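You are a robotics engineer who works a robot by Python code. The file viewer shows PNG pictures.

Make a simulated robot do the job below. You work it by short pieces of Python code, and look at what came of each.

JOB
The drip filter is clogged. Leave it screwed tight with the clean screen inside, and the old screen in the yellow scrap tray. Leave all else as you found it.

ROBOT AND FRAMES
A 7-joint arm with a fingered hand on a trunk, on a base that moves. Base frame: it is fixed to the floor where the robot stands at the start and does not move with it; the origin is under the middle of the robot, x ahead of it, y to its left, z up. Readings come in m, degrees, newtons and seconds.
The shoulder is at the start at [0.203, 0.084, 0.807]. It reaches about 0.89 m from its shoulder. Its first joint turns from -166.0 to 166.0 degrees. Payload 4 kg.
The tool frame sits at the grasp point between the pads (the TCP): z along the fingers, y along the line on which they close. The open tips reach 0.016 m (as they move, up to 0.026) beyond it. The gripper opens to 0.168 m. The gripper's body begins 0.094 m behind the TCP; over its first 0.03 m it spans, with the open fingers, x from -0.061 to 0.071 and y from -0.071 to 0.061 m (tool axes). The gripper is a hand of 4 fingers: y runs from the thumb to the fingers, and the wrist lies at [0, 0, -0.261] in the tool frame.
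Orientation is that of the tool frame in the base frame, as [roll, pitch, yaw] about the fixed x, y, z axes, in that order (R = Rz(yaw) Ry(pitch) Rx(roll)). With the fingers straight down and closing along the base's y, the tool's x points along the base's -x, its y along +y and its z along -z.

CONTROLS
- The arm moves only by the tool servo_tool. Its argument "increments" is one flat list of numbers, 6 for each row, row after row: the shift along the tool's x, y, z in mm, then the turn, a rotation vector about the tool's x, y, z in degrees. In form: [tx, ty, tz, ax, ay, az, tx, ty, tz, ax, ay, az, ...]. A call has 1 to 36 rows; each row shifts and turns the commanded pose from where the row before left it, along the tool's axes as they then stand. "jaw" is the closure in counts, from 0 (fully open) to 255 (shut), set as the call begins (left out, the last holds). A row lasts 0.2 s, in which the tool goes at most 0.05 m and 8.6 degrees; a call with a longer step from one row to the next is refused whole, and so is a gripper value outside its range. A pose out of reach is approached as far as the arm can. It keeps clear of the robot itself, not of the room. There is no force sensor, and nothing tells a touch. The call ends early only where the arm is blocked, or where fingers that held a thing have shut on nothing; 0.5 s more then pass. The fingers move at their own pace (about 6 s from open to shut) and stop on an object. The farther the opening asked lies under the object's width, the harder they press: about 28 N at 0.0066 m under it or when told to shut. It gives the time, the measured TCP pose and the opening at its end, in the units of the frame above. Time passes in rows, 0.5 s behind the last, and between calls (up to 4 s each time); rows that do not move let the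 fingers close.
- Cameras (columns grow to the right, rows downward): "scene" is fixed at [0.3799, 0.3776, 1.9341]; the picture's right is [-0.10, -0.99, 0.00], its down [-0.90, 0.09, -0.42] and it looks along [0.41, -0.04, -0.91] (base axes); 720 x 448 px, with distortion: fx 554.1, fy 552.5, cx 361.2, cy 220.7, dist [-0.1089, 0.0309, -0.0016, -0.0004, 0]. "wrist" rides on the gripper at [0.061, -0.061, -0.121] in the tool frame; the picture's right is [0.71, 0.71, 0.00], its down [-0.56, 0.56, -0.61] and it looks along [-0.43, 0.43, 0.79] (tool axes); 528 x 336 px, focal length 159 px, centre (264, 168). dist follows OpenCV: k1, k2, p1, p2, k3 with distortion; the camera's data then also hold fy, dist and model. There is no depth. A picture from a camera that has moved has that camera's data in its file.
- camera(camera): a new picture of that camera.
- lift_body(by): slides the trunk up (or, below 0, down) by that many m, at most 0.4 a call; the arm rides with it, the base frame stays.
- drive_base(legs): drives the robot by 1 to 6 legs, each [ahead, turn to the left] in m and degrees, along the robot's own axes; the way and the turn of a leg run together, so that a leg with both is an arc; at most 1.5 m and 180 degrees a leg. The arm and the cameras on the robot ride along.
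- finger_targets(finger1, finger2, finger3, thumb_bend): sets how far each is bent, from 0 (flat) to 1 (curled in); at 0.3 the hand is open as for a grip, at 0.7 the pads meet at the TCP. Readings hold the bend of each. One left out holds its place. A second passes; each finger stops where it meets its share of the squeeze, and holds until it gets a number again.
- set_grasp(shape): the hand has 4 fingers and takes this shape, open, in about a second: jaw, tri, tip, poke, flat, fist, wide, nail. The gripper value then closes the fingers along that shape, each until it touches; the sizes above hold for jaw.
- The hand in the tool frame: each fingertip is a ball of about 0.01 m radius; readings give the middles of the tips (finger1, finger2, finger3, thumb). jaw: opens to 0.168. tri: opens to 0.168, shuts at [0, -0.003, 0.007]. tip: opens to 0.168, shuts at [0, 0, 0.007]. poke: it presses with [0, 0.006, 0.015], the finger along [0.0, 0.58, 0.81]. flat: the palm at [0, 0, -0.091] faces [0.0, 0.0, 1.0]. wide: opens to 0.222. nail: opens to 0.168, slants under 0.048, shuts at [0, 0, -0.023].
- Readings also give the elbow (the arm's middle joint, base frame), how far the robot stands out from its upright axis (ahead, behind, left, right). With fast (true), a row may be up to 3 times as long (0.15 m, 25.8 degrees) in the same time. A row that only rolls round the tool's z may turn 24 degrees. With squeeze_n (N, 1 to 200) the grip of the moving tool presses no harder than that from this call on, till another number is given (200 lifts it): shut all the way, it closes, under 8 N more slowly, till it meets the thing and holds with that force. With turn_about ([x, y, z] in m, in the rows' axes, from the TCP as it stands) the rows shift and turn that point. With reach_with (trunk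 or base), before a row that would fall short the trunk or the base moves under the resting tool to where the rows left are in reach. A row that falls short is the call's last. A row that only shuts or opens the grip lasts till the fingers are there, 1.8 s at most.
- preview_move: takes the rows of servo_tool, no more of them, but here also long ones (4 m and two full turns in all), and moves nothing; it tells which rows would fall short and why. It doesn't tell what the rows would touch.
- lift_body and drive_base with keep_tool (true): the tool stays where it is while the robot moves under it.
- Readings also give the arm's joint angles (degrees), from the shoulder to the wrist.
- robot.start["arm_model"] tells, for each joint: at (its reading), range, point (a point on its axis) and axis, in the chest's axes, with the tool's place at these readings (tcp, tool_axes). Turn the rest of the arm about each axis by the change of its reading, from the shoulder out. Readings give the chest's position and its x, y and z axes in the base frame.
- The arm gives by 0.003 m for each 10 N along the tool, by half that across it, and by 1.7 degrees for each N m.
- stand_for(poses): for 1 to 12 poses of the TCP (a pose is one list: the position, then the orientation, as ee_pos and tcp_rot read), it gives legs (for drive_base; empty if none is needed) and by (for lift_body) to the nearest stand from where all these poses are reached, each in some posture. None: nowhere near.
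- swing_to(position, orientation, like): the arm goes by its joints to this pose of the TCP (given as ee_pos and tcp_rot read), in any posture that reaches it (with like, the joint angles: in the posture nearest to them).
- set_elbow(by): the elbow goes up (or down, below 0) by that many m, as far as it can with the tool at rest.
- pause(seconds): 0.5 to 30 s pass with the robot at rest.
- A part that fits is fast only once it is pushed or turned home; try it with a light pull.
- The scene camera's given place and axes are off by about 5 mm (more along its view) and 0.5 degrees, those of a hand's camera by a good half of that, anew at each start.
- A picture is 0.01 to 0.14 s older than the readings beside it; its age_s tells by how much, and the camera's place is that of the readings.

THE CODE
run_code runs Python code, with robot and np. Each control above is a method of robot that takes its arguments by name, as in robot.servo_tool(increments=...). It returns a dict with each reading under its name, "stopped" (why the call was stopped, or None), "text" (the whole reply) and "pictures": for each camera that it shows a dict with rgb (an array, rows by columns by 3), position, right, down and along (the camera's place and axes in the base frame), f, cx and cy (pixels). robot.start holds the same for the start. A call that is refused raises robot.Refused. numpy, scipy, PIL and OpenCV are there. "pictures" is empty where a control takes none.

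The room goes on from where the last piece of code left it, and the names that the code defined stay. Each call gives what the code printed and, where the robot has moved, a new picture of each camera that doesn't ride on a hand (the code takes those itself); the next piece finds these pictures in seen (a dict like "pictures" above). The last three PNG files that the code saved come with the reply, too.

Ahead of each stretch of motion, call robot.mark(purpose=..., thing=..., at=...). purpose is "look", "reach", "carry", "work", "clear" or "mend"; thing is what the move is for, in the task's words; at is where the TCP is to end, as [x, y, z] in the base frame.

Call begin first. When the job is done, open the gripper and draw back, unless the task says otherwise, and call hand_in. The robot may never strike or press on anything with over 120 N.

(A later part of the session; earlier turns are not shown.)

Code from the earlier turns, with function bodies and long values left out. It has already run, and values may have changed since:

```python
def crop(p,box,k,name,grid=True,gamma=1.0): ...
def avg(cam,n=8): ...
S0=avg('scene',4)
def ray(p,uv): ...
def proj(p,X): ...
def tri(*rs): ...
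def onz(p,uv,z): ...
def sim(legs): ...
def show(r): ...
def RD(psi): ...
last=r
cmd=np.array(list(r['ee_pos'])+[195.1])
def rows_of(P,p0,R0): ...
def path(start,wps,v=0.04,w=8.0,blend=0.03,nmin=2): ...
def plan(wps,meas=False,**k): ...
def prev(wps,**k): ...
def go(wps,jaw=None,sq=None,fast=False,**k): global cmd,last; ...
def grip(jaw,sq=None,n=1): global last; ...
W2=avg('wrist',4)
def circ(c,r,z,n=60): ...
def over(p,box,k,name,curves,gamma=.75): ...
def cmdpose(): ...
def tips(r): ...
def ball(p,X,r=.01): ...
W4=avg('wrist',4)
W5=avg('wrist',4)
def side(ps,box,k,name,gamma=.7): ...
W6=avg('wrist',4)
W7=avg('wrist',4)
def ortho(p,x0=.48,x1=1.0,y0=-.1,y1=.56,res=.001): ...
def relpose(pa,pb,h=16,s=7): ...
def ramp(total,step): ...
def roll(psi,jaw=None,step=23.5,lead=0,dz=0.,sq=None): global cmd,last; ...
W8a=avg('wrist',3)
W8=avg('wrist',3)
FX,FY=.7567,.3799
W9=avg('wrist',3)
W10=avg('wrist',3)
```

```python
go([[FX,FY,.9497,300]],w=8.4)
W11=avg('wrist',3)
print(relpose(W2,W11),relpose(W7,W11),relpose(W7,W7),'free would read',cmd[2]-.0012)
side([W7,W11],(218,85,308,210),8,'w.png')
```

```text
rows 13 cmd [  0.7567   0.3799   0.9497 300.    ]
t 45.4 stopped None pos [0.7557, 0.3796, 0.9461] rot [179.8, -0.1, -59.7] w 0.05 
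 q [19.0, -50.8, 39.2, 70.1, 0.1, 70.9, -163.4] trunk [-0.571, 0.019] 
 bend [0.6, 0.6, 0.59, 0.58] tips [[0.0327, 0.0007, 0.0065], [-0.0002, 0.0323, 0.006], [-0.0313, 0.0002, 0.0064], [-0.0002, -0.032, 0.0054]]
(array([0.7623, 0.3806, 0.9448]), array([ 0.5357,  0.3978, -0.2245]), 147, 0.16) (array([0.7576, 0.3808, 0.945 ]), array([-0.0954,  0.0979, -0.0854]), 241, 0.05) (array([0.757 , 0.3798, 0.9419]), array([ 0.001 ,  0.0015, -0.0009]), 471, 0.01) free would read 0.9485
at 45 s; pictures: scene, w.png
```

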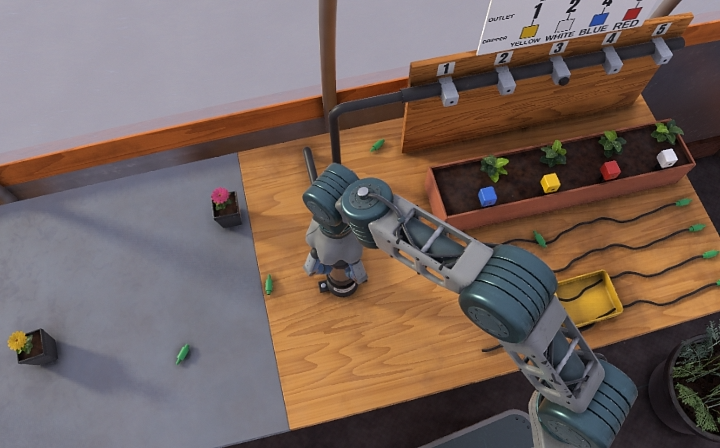

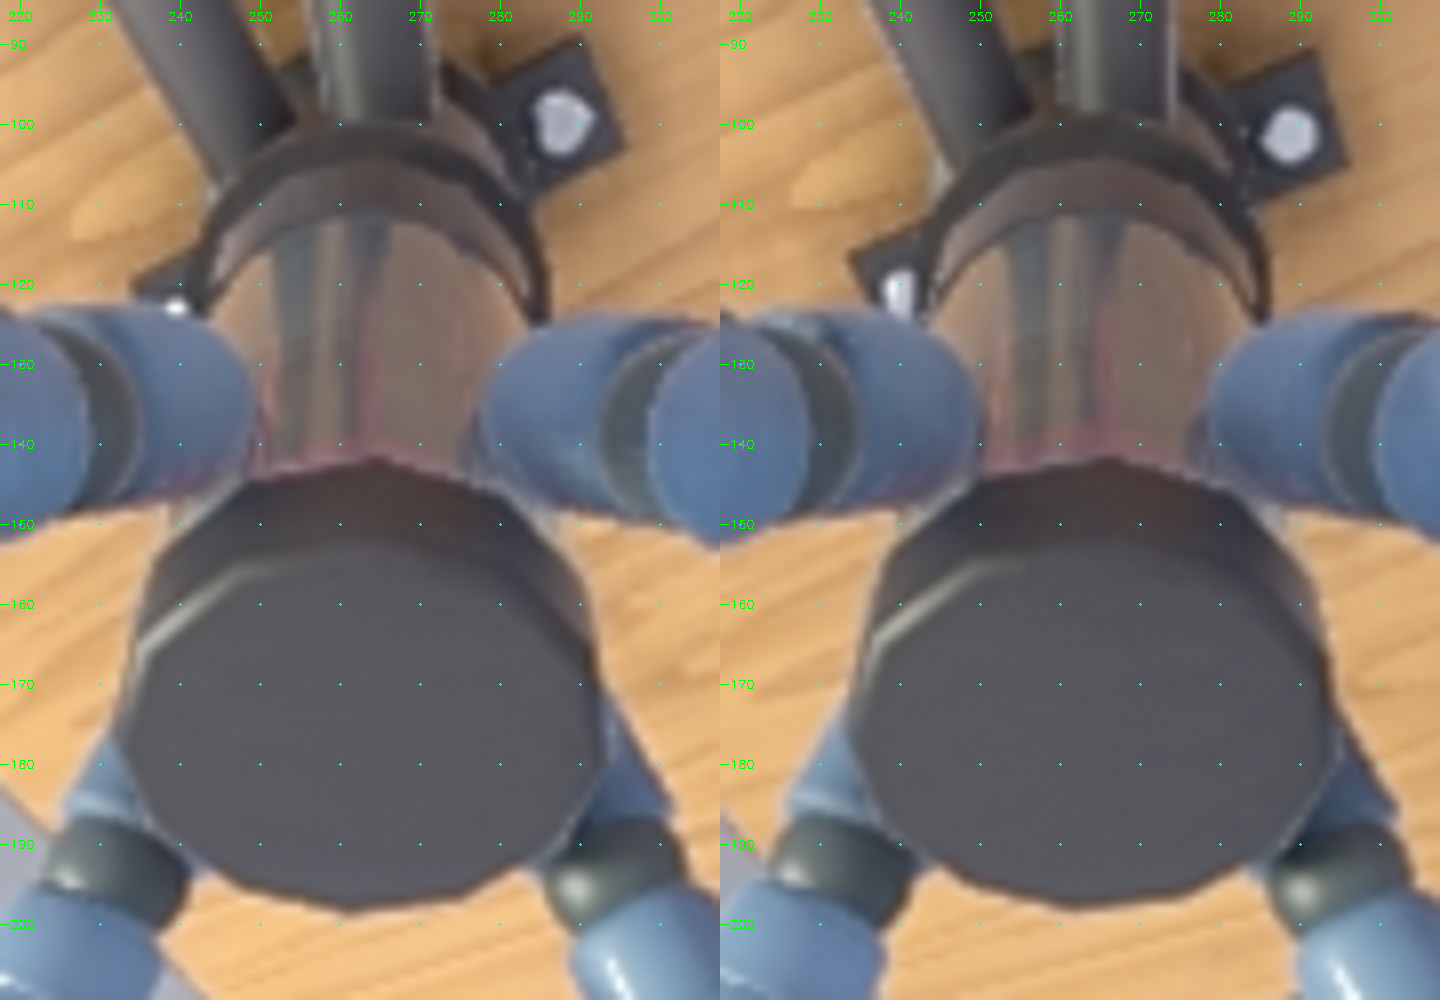

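```python
cmd[:3]=cmdpose();print(cmd)
robot.mark(purpose='reach',thing='drip filter bowl (new grip to unscrew further)',at=[FX,FY,0.946])
roll(-33,jaw=150,lead=1,dz=.946-cmd[2])
grip(255)
W12=avg('wrist',3);print(relpose(W4,W12),relpose(W2,W12))
robot.mark(purpose='work',thing='drip filter bowl (unscrew)',at=[FX,FY,0.951])
go([[FX,FY,.951,75]],w=8.4)
W13=avg('wrist',3)
print(relpose(W2,W13),relpose(W5,W13),relpose(W5,W5),'free would read',cmd[2]-.0012)
side([W12,W13],(218,85,308,210),8,'w.png')
```

```text
[  0.7571   0.3801   0.9513 300.    ]
rows 18 cmd [  0.7571   0.3801   0.946  -33.    ]
t 50.0 stopped None pos [0.7565, 0.3789, 0.9456] rot [179.9, 0.0, -33.2] w 0.0708 
 q [-7.9, -15.7, 29.1, 86.5, 0.1, 64.5, 162.0] trunk [-0.571, 0.019] 
 bend [0.54, 0.54, 0.53, 0.53] tips [[0.0447, 0.0001, 0.0064], [0.0003, 0.0443, 0.0059], [-0.0437, 0.0, 0.0066], [0.0002, -0.0434, 0.0064]]
t 52.0 stopped None pos [0.7564, 0.3792, 0.9453] rot [179.9, 0.0, -33.0] w 0.0487 
 q [-7.9, -15.7, 29.2, 86.4, 0.1, 64.5, 161.7] trunk [-0.571, 0.019] 
 bend [0.6, 0.6, 0.59, 0.58] tips [[0.032, 0.0001, 0.006], [0.0001, 0.0311, 0.0066], [-0.032, -0.0008, 0.0062], [0.0, -0.0315, 0.0061]]
(array([0.7554, 0.3794, 0.9464]), array([-0.0748,  0.0476,  0.0615]), 192, 0.07) (array([0.761 , 0.3826, 0.9452]), array([0.1703, 0.2608, 0.0012]), 75, 0.12)
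rows 15 cmd [ 0.7567  0.3799  0.951  75.    ]
t 55.5 stopped None pos [0.7569, 0.3786, 0.9462] rot [179.9, 0.3, 74.9] w 0.0486 
 q [1.9, -29.2, 31.5, 82.3, 0.5, 66.3, 57.1] trunk [-0.571, 0.019] 
 bend [0.6, 0.6, 0.59, 0.58] tips [[0.032, 0.0001, 0.006], [0.0001, 0.0311, 0.0066], [-0.032, -0.0008, 0.0062], [0.0, -0.0315, 0.0061]]
(array([0.7573, 0.3832, 0.9468]), array([-0.2482,  0.1461,  0.0821]), 240, 0.1) (array([0.7567, 0.3798, 0.9474]), array([-0.2215, -0.0739,  0.0621]), 367, 0.09) (array([0.7571, 0.3803, 0.9401]), array([-0.0004,  0.0011,  0.0003]), 525, 0.01) free would read 0.9498
at 56 s; pictures: scene, w.png
```

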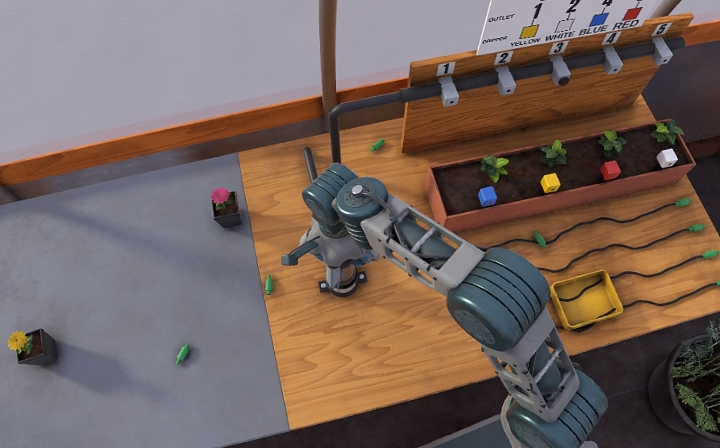

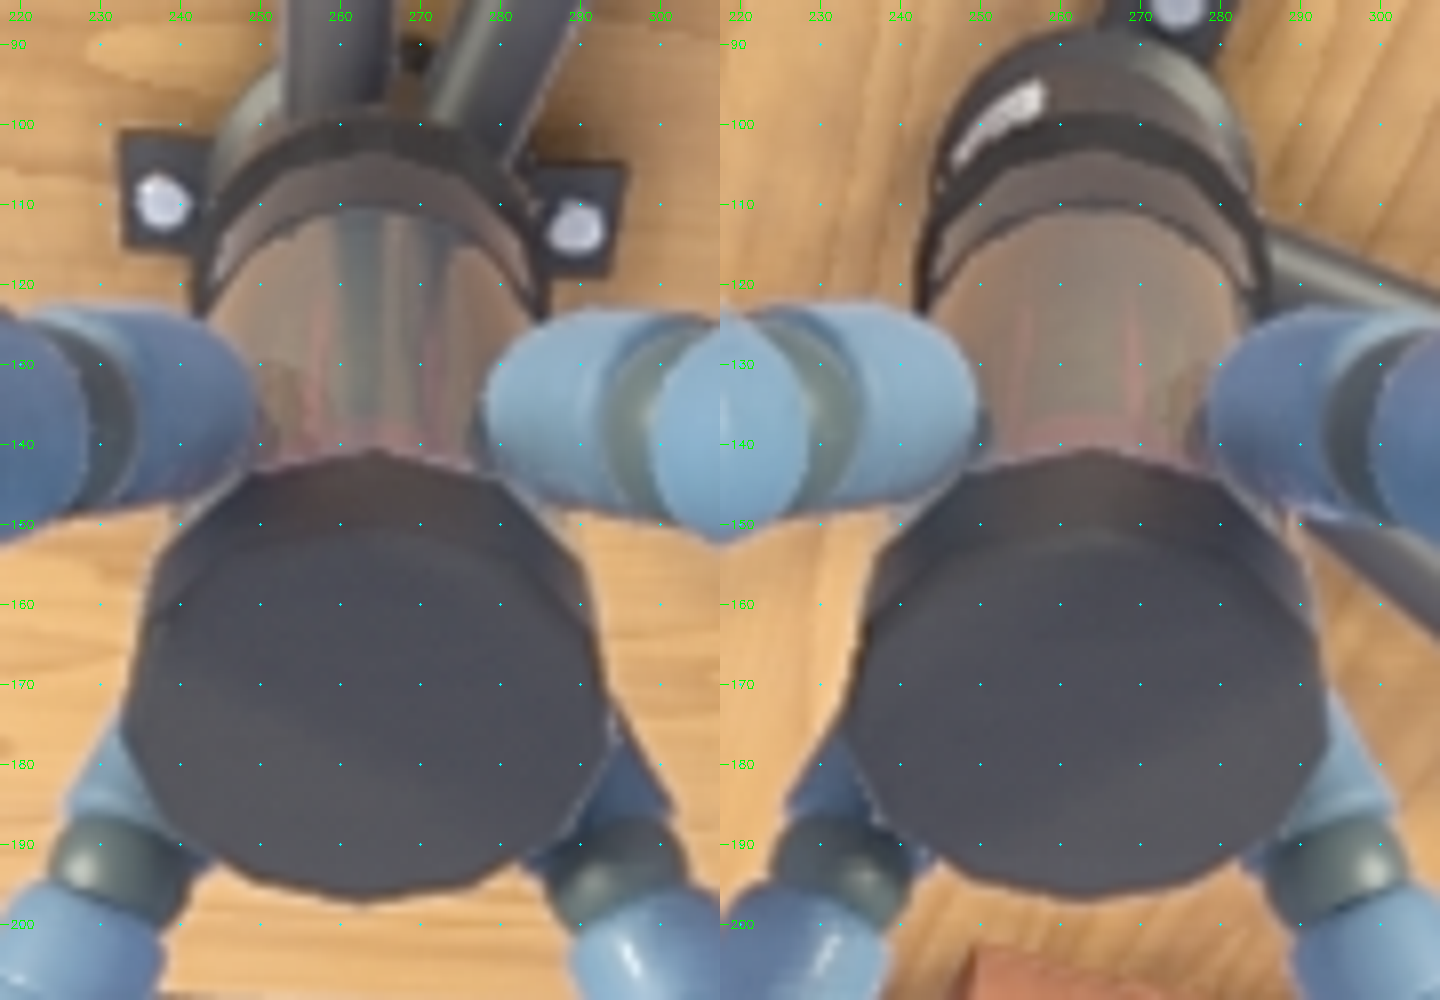

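```python
print(cmdpose())
go([[FX,FY,.953,215]],w=8.4)
W14=avg('wrist',3)
print(relpose(W2,W14),relpose(W10,W14),relpose(W10,W10),'free would read',cmd[2]-.0012)
print(cmdpose())
side([W10,W14],(218,85,308,210),8,'w.png')
S14=avg('scene',4);side([S0,S14],(315,245,370,305),12,'a.png')
```

```text
[0.757  0.3799 0.9512]
rows 19 cmd [  0.7567   0.3799   0.953  215.    ]
t 59.9 stopped None pos [0.7562, 0.3804, 0.9486] rot [180.0, -0.2, -144.6] w 0.0487 
 q [15.2, -46.1, 37.0, 73.3, -0.2, 69.9, -79.0] trunk [-0.571, 0.019] 
 bend [0.6, 0.6, 0.6, 0.58] tips [[0.032, 0.0001, 0.006], [0.0001, 0.0311, 0.0066], [-0.032, -0.0008, 0.0062], [0.0, -0.0315, 0.0061]]
(array([0.7581, 0.3791, 0.9479]), array([-0.0691, -0.3608,  0.0082]), 193, 0.08) (array([0.7561, 0.3793, 0.9476]), array([-0.2131,  0.049 , -0.0363]), 307, 0.09) (array([0.7562, 0.379 , 0.9438]), array([ 0.0002, -0.0006,  0.001 ]), 468, 0.01) free would read 0.9518
[0.7569 0.3797 0.9527]
at 60 s; pictures: scene, w.png, a.png
```

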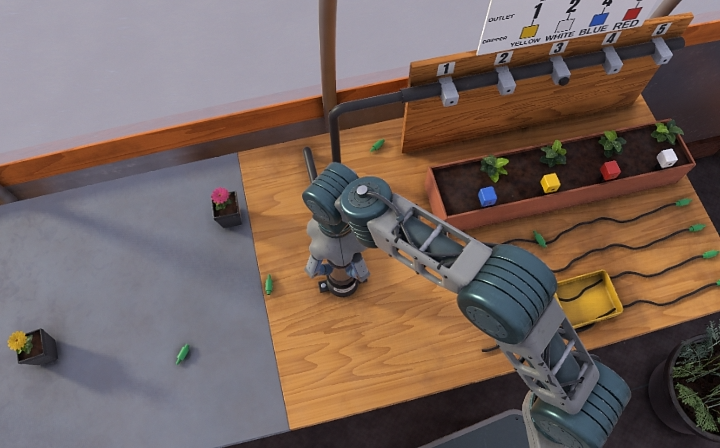

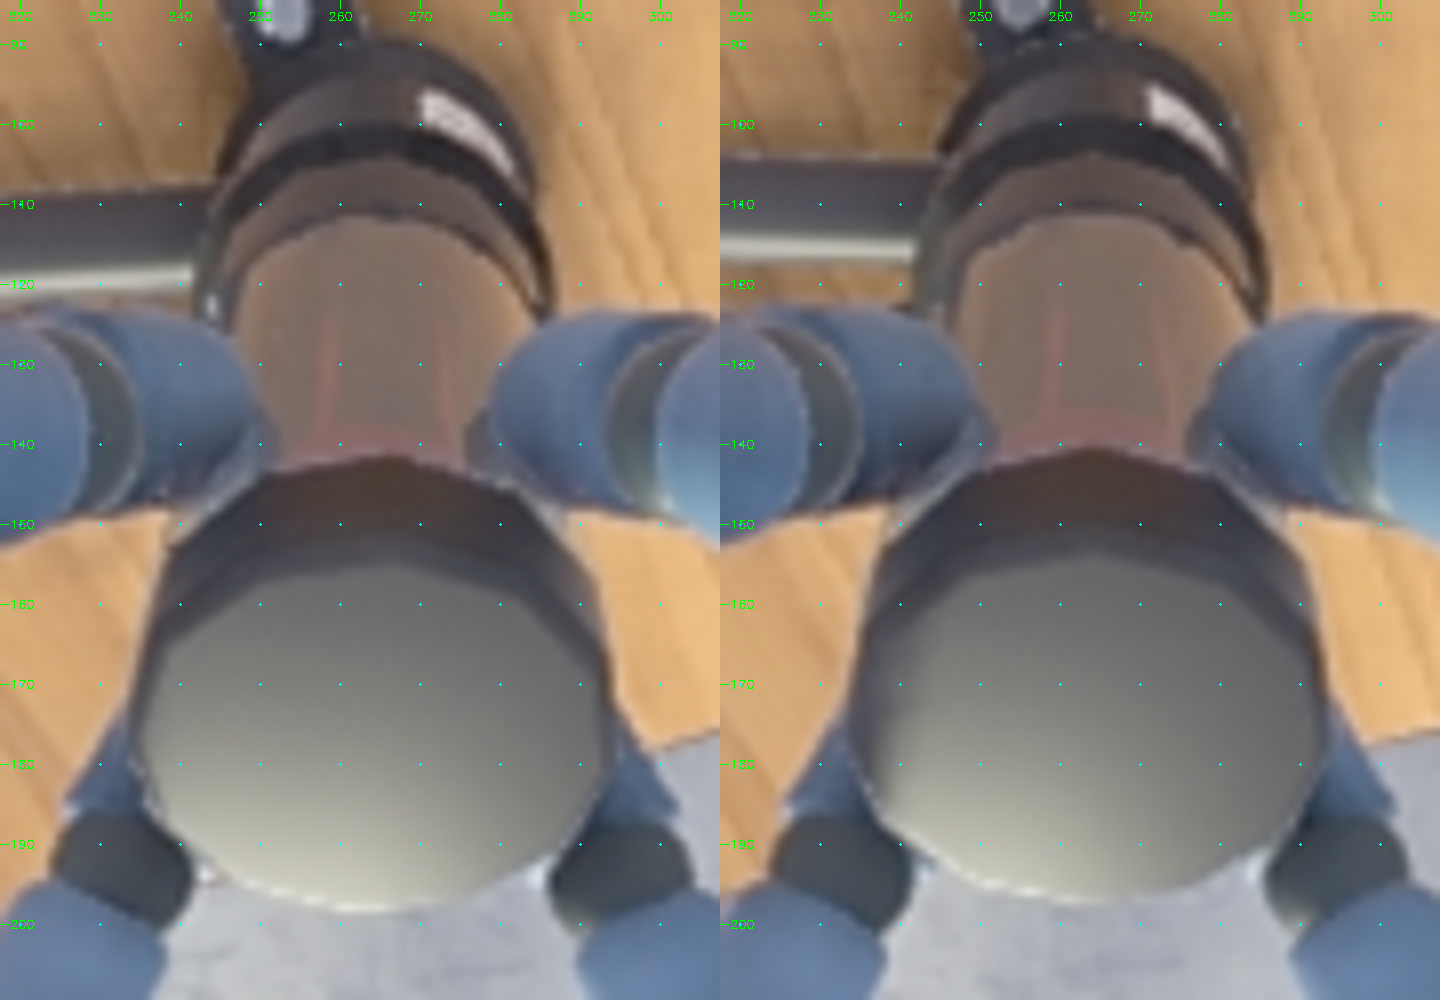

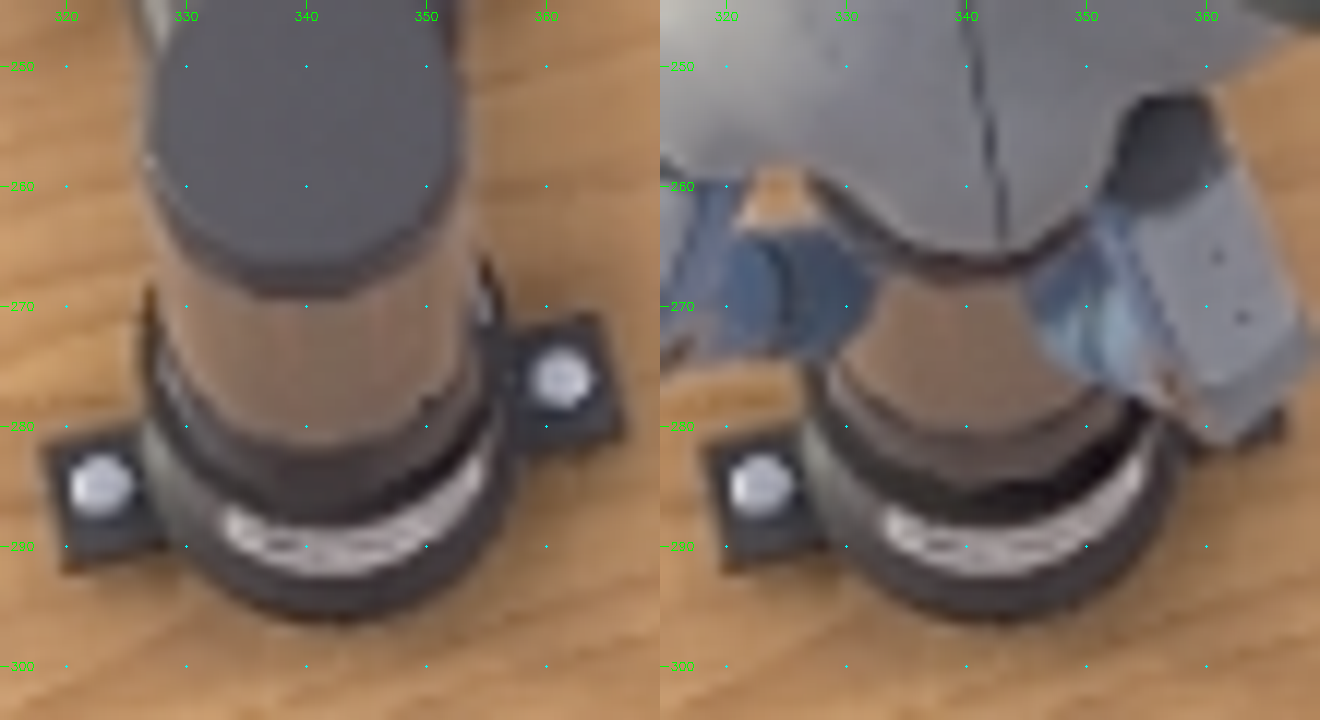

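```python
go([[FX,FY,.9545,300]],w=8.4)
W15=avg('wrist',3)
print(relpose(W2,W15),relpose(W7,W15),'free would read',cmd[2]-.0012)
print(cmdpose())
side([W11,W15],(218,85,308,210),8,'w.png')
```

```text
rows 13 cmd [  0.7567   0.3799   0.9545 300.    ]
t 63.0 stopped None pos [0.7563, 0.3799, 0.9494] rot [179.7, 0.0, -59.8] w 0.0487 
 q [18.9, -50.7, 38.8, 70.1, -0.1, 71.2, -163.1] trunk [-0.571, 0.019] 
 bend [0.6, 0.6, 0.59, 0.58] tips [[0.032, 0.0001, 0.006], [0.0001, 0.0311, 0.0066], [-0.032, -0.0008, 0.0062], [0.0, -0.0315, 0.0061]]
(array([0.7619, 0.3801, 0.9486]), array([ 0.7032,  0.4065, -0.167 ]), 147, 0.14) (array([0.757 , 0.3806, 0.949 ]), array([ 0.014 ,  0.0586, -0.0031]), 272, 0.05) free would read 0.9533
[0.7567 0.3796 0.954 ]
at 63 s; pictures: scene, w.png
```

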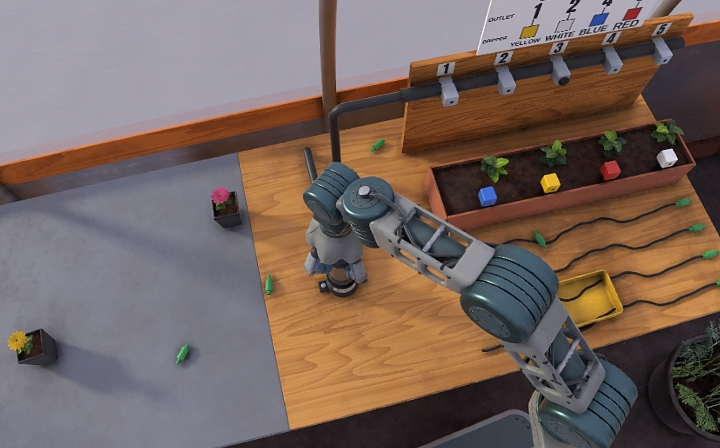

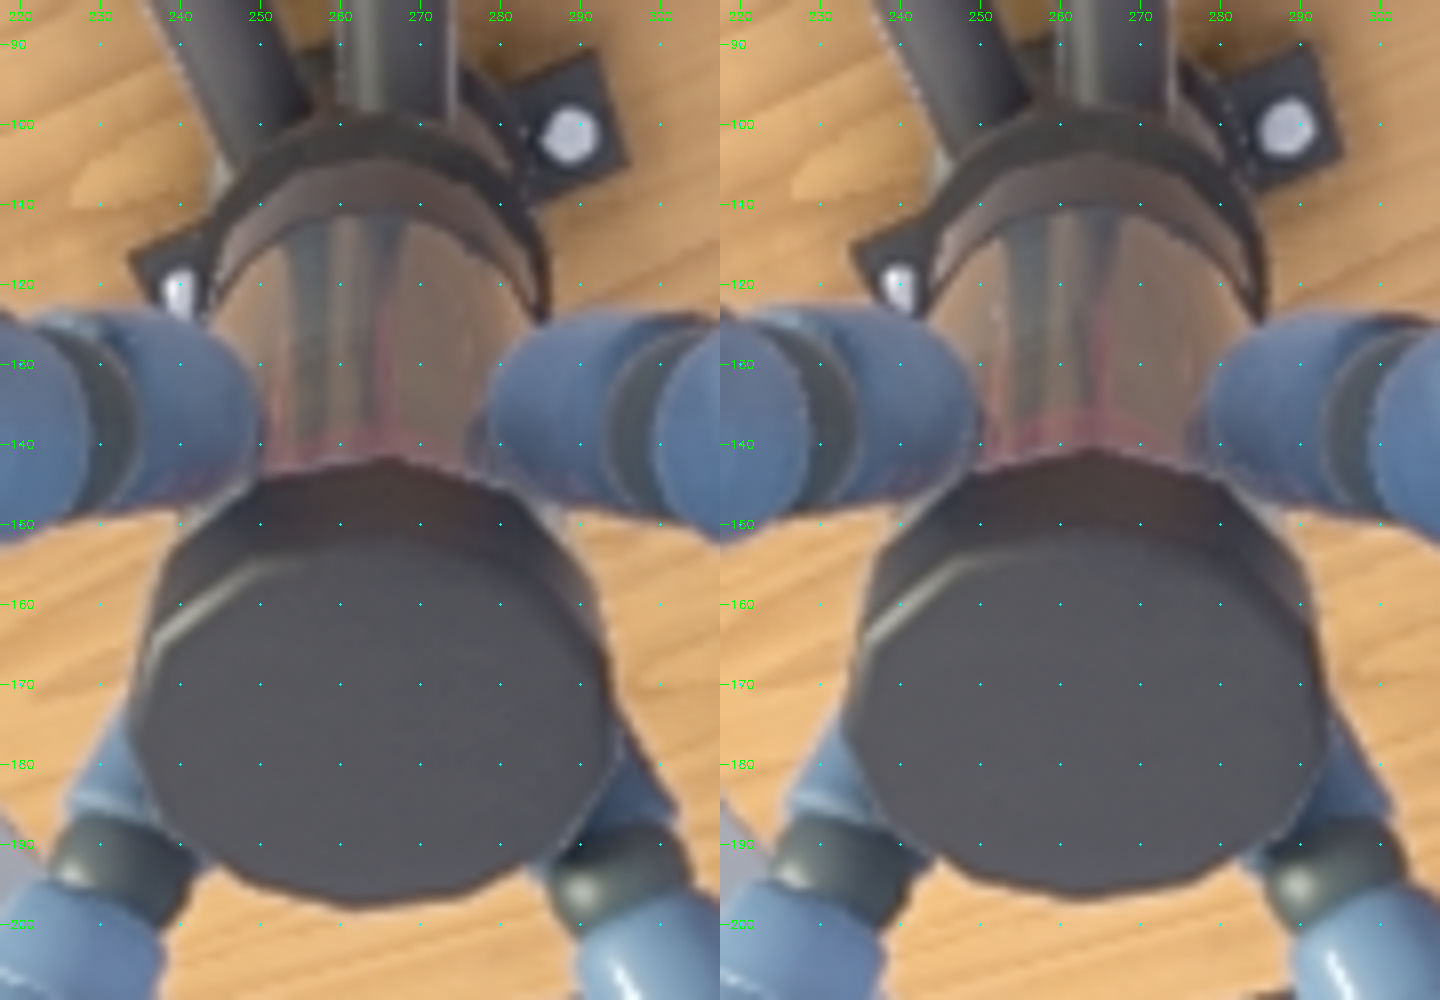

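```python
cmd[:3]=cmdpose();print(cmd)
robot.mark(purpose='reach',thing='drip filter bowl (new grip to unscrew further)',at=[FX,FY,0.947])
roll(-33,jaw=150,lead=1,dz=.947-cmd[2])
grip(255)
W16=avg('wrist',3);print(relpose(W4,W16),relpose(W2,W16))
robot.mark(purpose='work',thing='drip filter bowl (unscrew)',at=[FX,FY,0.953])
go([[FX,FY,.953,110]],w=8.4)
W17=avg('wrist',3)
print(relpose(W2,W17),relpose(W9,W17),relpose(W9,W9),'free would read',cmd[2]-.0012)
side([W16,W17],(218,85,308,210),8,'w.png')
```

```text
[  0.7567   0.3796   0.954  300.    ]
rows 18 cmd [  0.7567   0.3796   0.947  -33.    ]
t 68.2 stopped None pos [0.7565, 0.3806, 0.9451] rot [-180.0, 0.1, -32.8] w 0.0698 
 q [-8.4, -14.9, 29.3, 86.5, -0.1, 64.2, 161.4] trunk [-0.571, 0.019] 
 bend [0.54, 0.54, 0.53, 0.54] tips [[0.0439, 0.0003, 0.0063], [0.0004, 0.0447, 0.0062], [-0.0435, -0.0004, 0.0061], [0.0004, -0.0435, 0.0066]]
t 69.9 stopped None pos [0.7565, 0.3809, 0.9447] rot [179.9, 0.0, -32.7] w 0.0486 
 q [-8.4, -14.9, 29.4, 86.5, -0.2, 64.2, 161.3] trunk [-0.571, 0.019] 
 bend [0.6, 0.59, 0.59, 0.59] tips [[0.0308, -0.0003, 0.0055], [0.0003, 0.0318, 0.0058], [-0.0332, 0.0001, 0.0052], [-0.0008, -0.0309, 0.0061]]
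(array([0.7564, 0.3797, 0.9453]), array([-0.1162,  0.0419,  0.0067]), 183, 0.06) (array([0.7621, 0.383 , 0.9436]), array([ 0.1306,  0.3488, -0.1454]), 87, 0.18)
rows 20 cmd [  0.7567   0.3799   0.953  110.    ]
t 74.4 stopped None pos [0.7566, 0.3795, 0.9519] rot [-180.0, 0.0, 109.9] w 0.0493 
 q [5.8, -34.2, 32.8, 79.7, 0.2, 67.6, 23.3] trunk [-0.571, 0.019] 
 bend [0.6, 0.59, 0.59, 0.58] tips [[0.0308, -0.0003, 0.0055], [0.0003, 0.0318, 0.0058], [-0.0323, 0.0001, 0.0064], [0.0005, -0.0312, 0.0056]]
(array([0.756 , 0.3811, 0.951 ]), array([ 0.1186, -0.0828, -0.0173]), 205, 0.14) (array([0.756 , 0.3805, 0.9504]), array([ 0.0386, -0.0755, -0.1233]), 335, 0.1) (array([0.7557, 0.3805, 0.9431]), array([ 0.0006, -0.0007, -0.0001]), 487, 0.01) free would read 0.9518
at 74 s; pictures: scene, w.png
```

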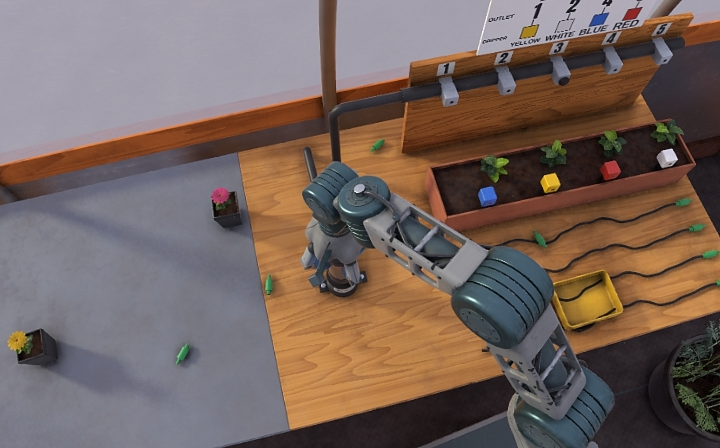

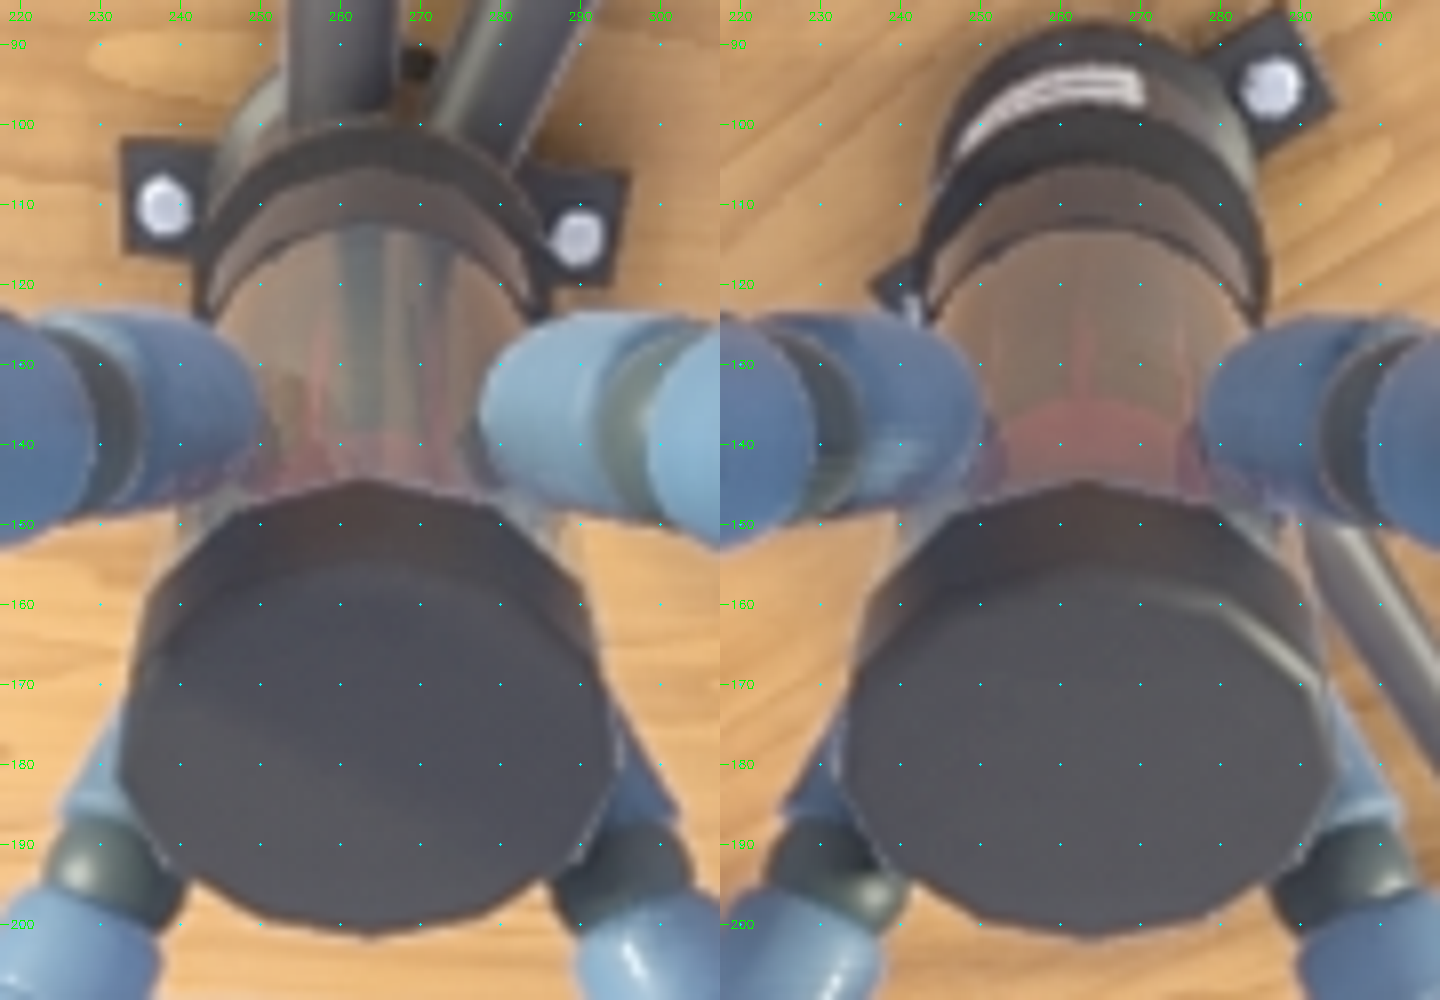

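```python
cmd[:3]=cmdpose();print(cmd)
BX,BY=.61,.385
robot.mark(purpose='carry',thing='drip filter bowl',at=[BX,BY,0.89])
go([[cmd[0],cmd[1],1.07,110]],v=.018)
W18=avg('wrist',4);S18=avg('scene',4)
crop(W18,(204,50,324,210),6,'w.png',gamma=.7);crop(S18,(295,205,385,305),10,'a.png',gamma=.7)
```

```text
[  0.7571   0.3799   0.9521 110.    ]
rows 9 cmd [  0.7571   0.3799   1.07   110.    ]
t 76.8 stopped None pos [0.7564, 0.3794, 1.0698] rot [-180.0, 0.0, 109.8] w 0.0493 
 q [0.5, -27.5, 27.9, 63.5, 1.8, 88.6, 20.5] trunk [-0.571, 0.019] 
 bend [0.6, 0.59, 0.59, 0.58] tips [[0.0308, -0.0003, 0.0055], [0.0003, 0.0318, 0.0058], [-0.0323, 0.0001, 0.0064], [0.0005, -0.0312, 0.0056]]
at 77 s; pictures: scene, w.png, a.png
```

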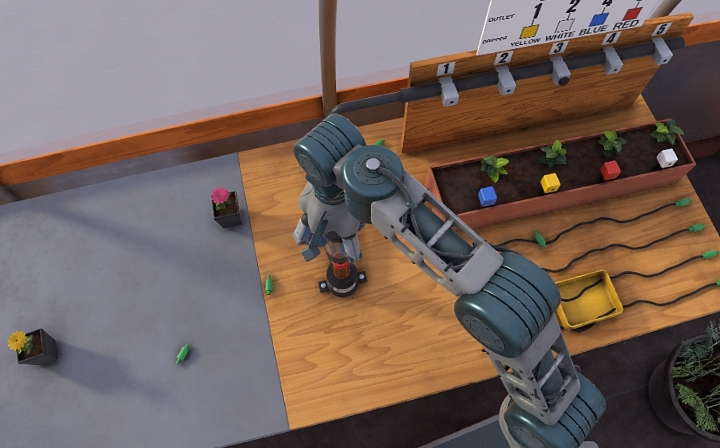

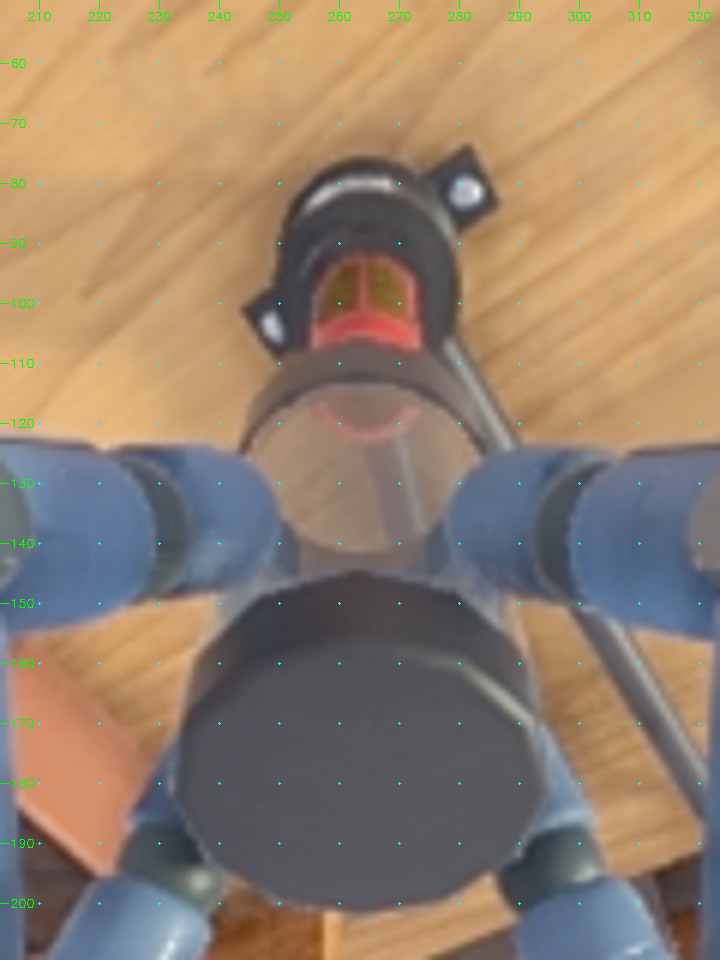

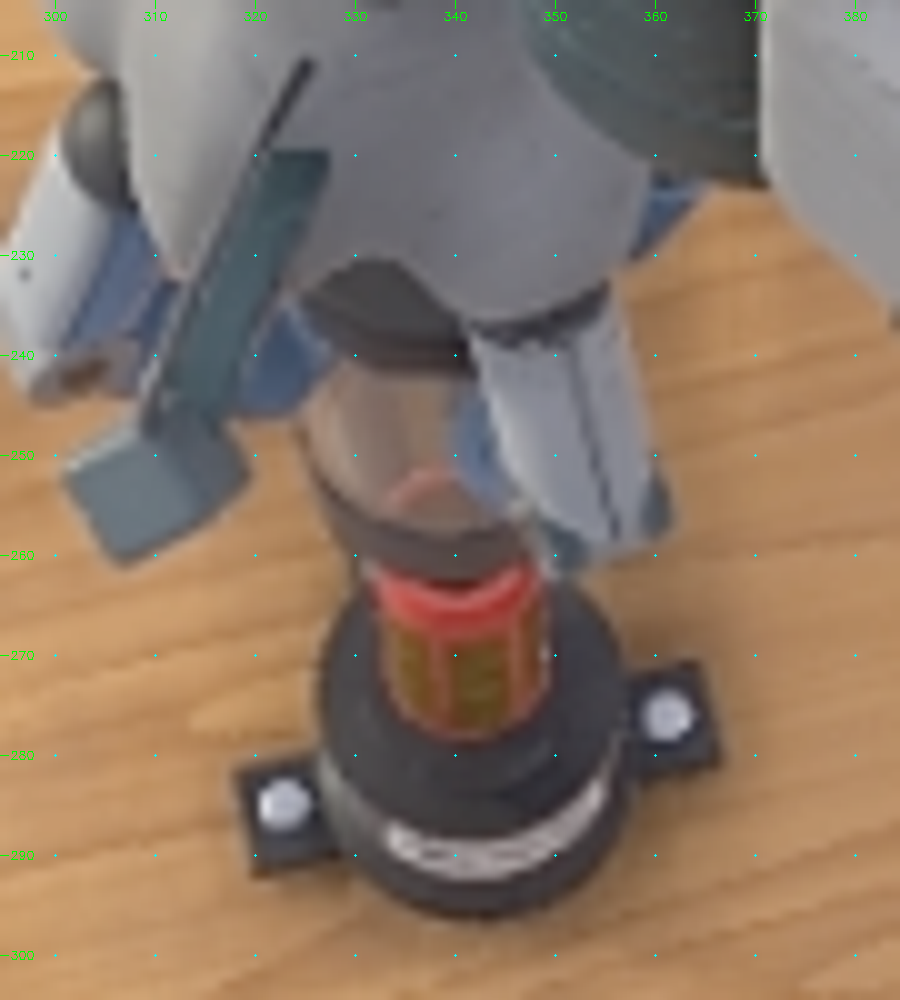

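```python
ax=np.array([.7567,.3798])
def edge_z(p,uv,ax,r,far=False):
    o,v=ray(p,uv);a=v[:2]@v[:2];b=2*v[:2]@(o[:2]-ax);c=(o[:2]-ax)@(o[:2]-ax)-r*r
    t=(-b+(1 if far else -1)*np.sqrt(b*b-4*a*c))/2/a;return round(float((o+v*t)[2]),4)
axS=np.array([.7577,.3803])
for r_ in(.026,.027,.028,.029): print(r_,edge_z(W18,(264,106.2),ax,r_),edge_z(S18,(339.5,262.7),axS,r_),'| collar top',edge_z(W18,(264,113.7),ax,r_-.001),edge_z(S18,(339.5,257),axS,r_-.001),edge_z(W2,(275.5,152.3),ax,r_-.001))
print('screen top',edge_z(W18,(264.5,123.7),ax,.016,True),edge_z(S18,(340,251),axS,.016,True))
print('seat top',edge_z(W18,(264.5,92),ax,.016),edge_z(S18,(341,278.5),axS,.016))
over(W18,(224,70,304,160),10,'w.png',[circ(ax,.027,.973),circ(ax,.016,.935),circ(ax,.0325,.795),circ(ax,.0325,.84)],gamma=.6)
over(S18,(310,225,375,305),12,'a.png',[circ(axS,.027,.973),circ(axS,.016,.935),circ(axS,.0325,.795),circ(axS,.0325,.84)],gamma=.6)
over(W2,(251,125,301,200),14,'b.png',[circ(ax,.027,.845),circ(ax,.0325,.795),circ(ax,.0325,.845),circ(ax,.025,.961)],gamma=.45)
```

```text
0.026 0.9879 0.985 | collar top 1.0118 1.0115 0.8709
0.027 0.9912 0.9877 | collar top 1.0147 1.0141 0.8725
0.028 0.9946 0.9904 | collar top 1.0176 1.0167 0.874
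0.029 0.9979 0.9931 | collar top 1.0204 1.0193 0.8756
screen top 0.9406 0.9365
seat top 0.869 0.865
at 77 s; pictures: w.png, a.png, b.png
```

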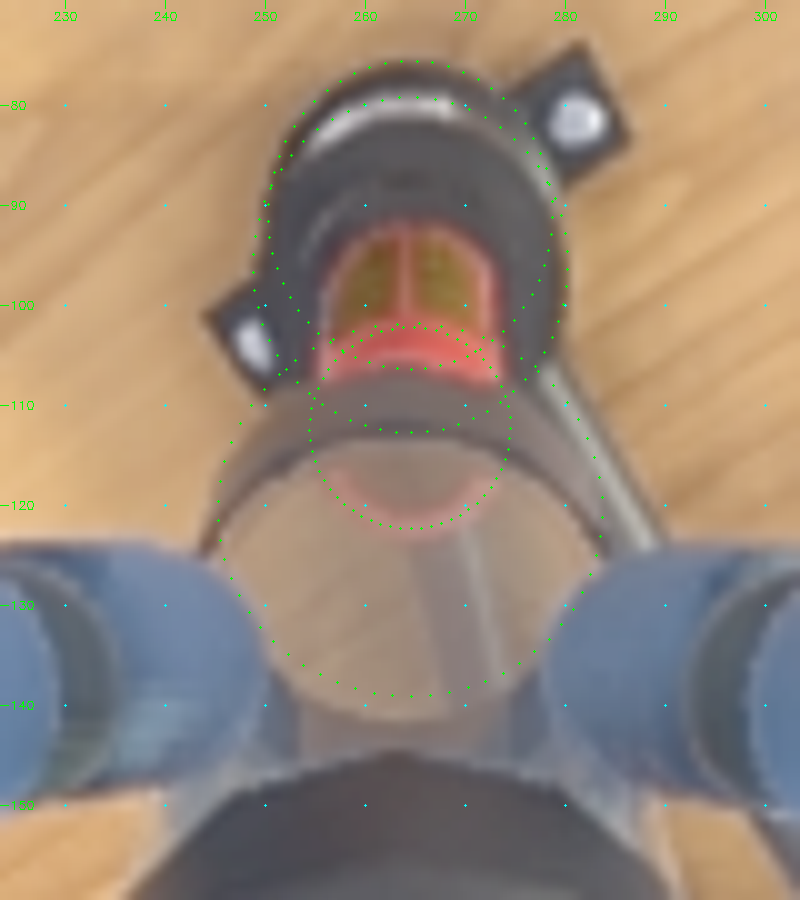

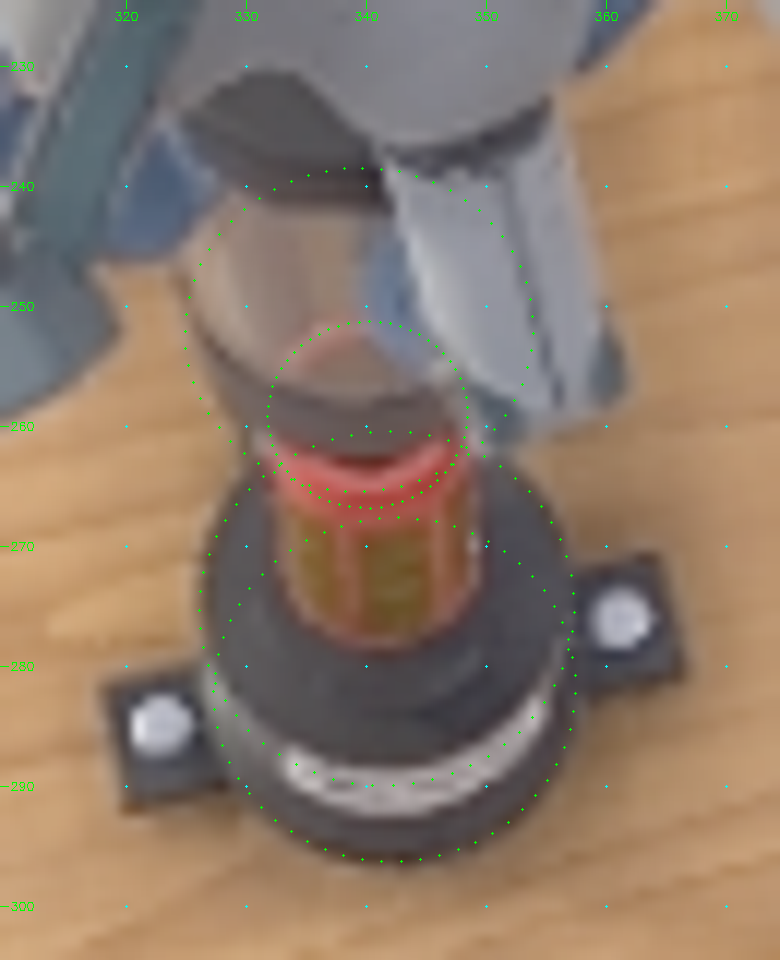

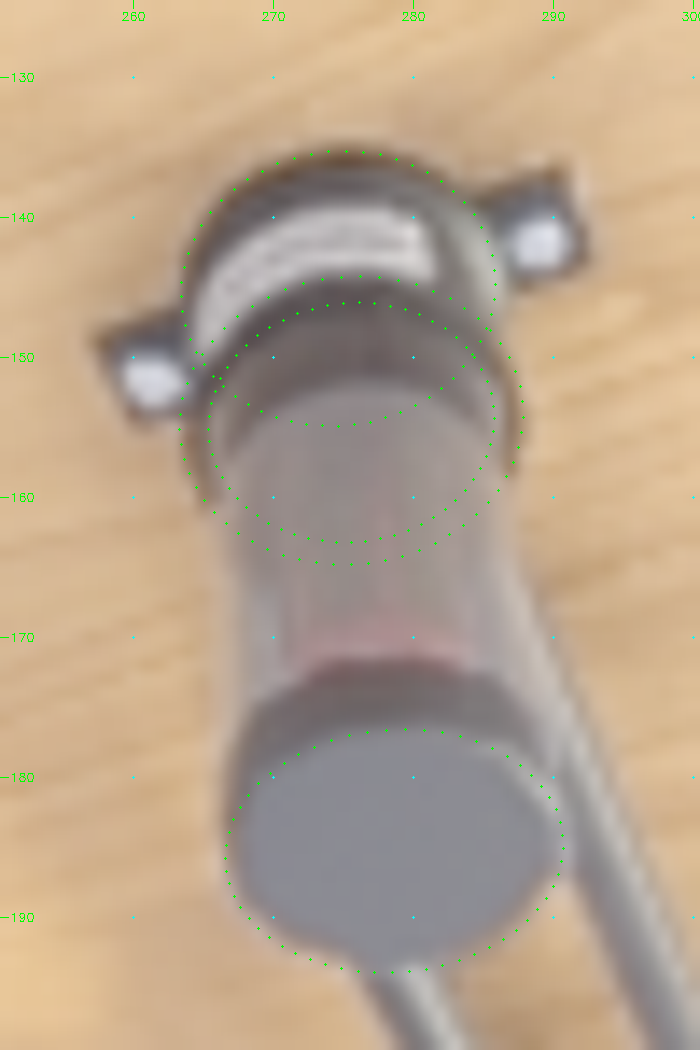

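```python
robot.mark(purpose='carry',thing='drip filter bowl (stand it on the bench)',at=[BX,BY,0.881])
go([[.70,.382,1.07,110],[BX,BY,1.0,110],[BX,BY,.892,110]],v=.03,blend=.04)
W19=avg('wrist',4);S19=avg('scene',4)
print(cmdpose(),relpose(W2,W19))
crop(W19,(204,80,344,230),7,'w.png',gamma=.7);crop(S19,(295,270,385,380),9,'a.png',gamma=.7)
```

```text
rows 12 cmd [  0.61    0.385   0.892 110.   ]
t 79.7 stopped None pos [0.6108, 0.3833, 0.8924] rot [-179.9, 0.0, 109.8] w 0.0496 
 q [7.2, -52.3, 21.3, 110.9, 0.1, 48.0, 40.3] trunk [-0.571, 0.019] 
 bend [0.6, 0.59, 0.59, 0.58] tips [[0.0308, -0.0003, 0.0055], [0.0003, 0.0318, 0.0058], [-0.0323, 0.0001, 0.0064], [0.0005, -0.0312, 0.0056]]
[0.6101 0.3846 0.8911] (array([0.6101, 0.385 , 0.891 ]), array([-0.1876,  0.0738,  0.0663]), 79, 0.08)
at 80 s; pictures: scene, w.png, a.png
```

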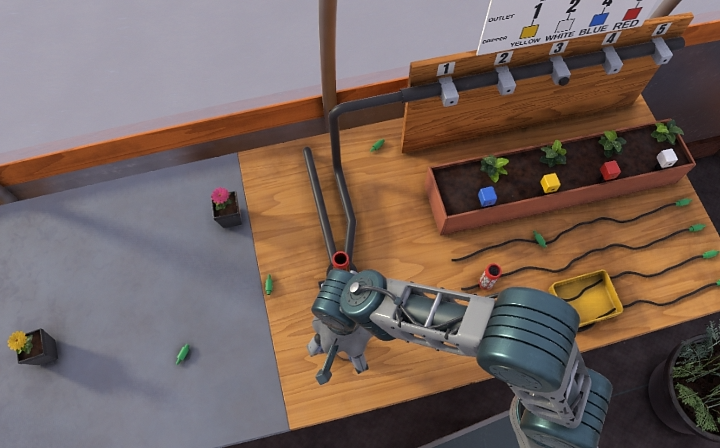

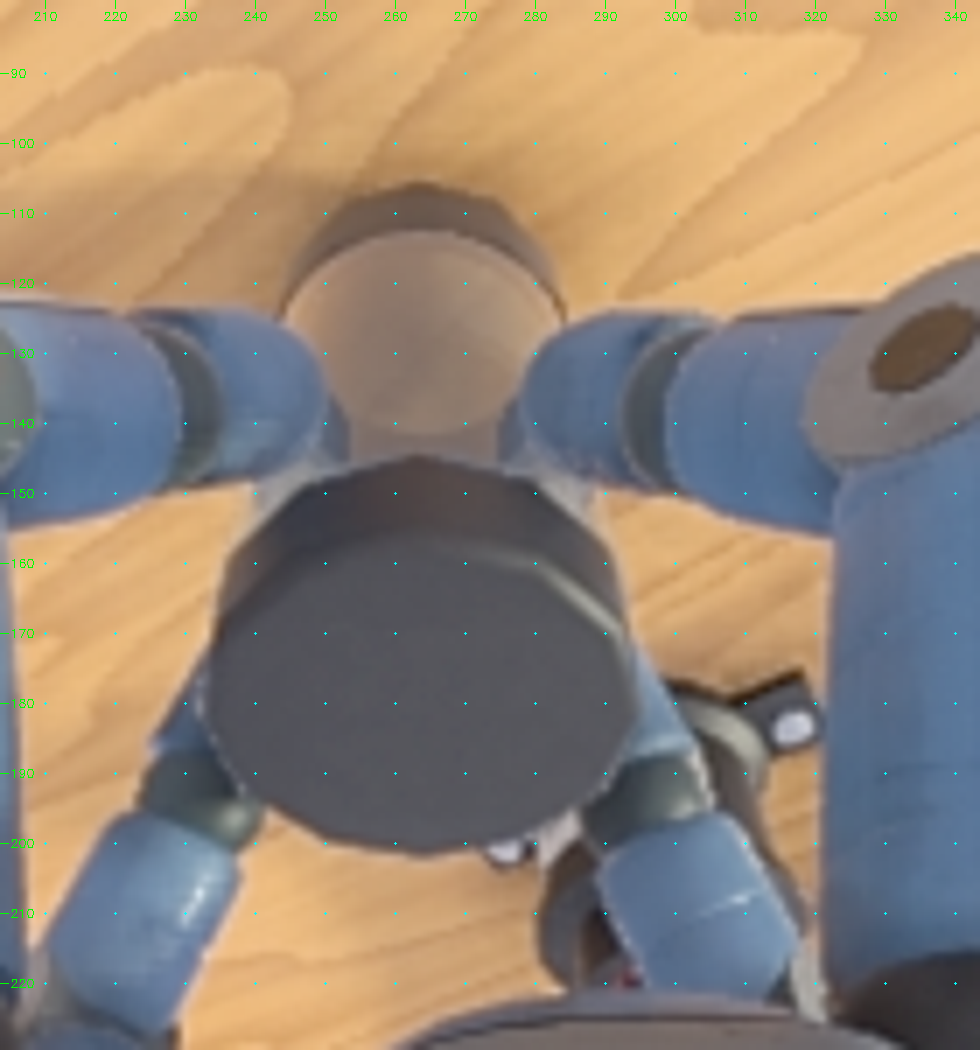

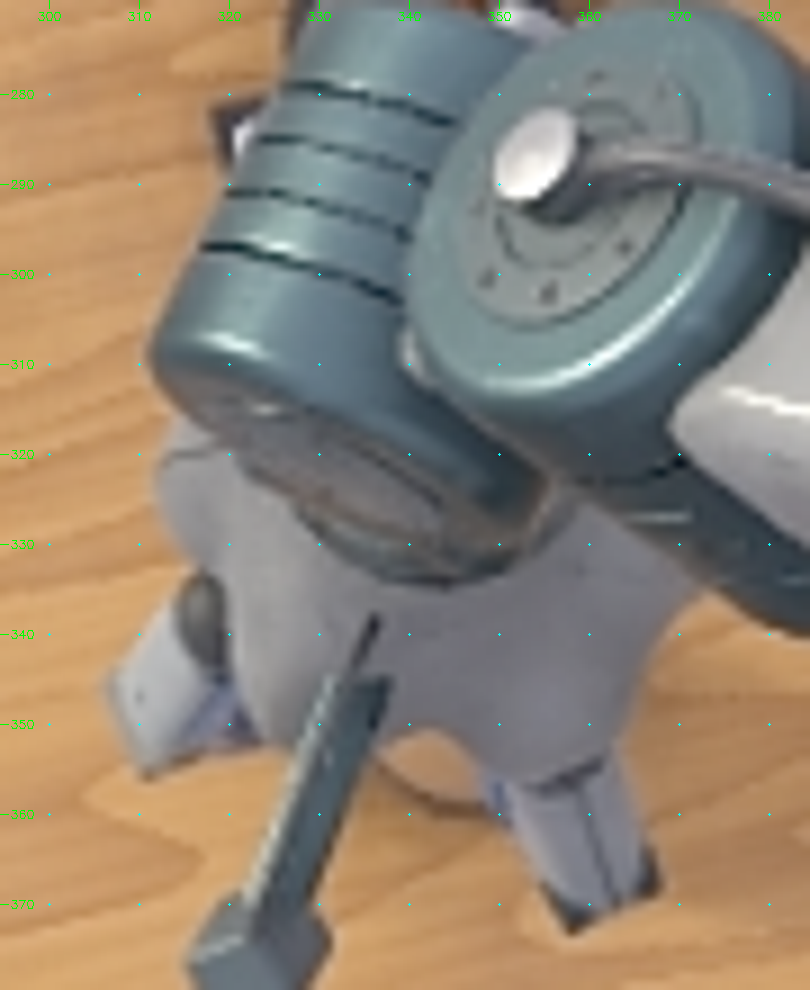

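```python
cmd[:3]=cmdpose()
go([[cmd[0],cmd[1],.878,110]],v=.005)
W20=avg('wrist',3)
print(cmdpose(),relpose(W19,W20),relpose(W19,W19))
side([W19,W20],(218,85,308,210),8,'w.png')
```

```text
rows 5 cmd [  0.6101   0.3846   0.878  110.    ]
t 81.3 stopped None pos [0.6111, 0.3851, 0.8806] rot [179.9, 0.0, 109.8] w 0.0496 
 q [6.9, -52.4, 22.8, 111.3, 0.2, 45.9, 40.5] trunk [-0.571, 0.019] 
 bend [0.6, 0.6, 0.59, 0.58] tips [[0.0308, -0.0003, 0.0055], [0.0003, 0.0318, 0.0058], [-0.0323, 0.0001, 0.0064], [0.0005, -0.0312, 0.0056]]
[0.6101 0.3844 0.8781] (array([0.6103, 0.385 , 0.8796]), array([ 0.0818,  0.0647, -0.0627]), 72, 0.05) (array([0.6109, 0.3833, 0.8909]), array([-0.0016, -0.0057, -0.0012]), 141, 0.01)
at 81 s; pictures: scene, w.png
```

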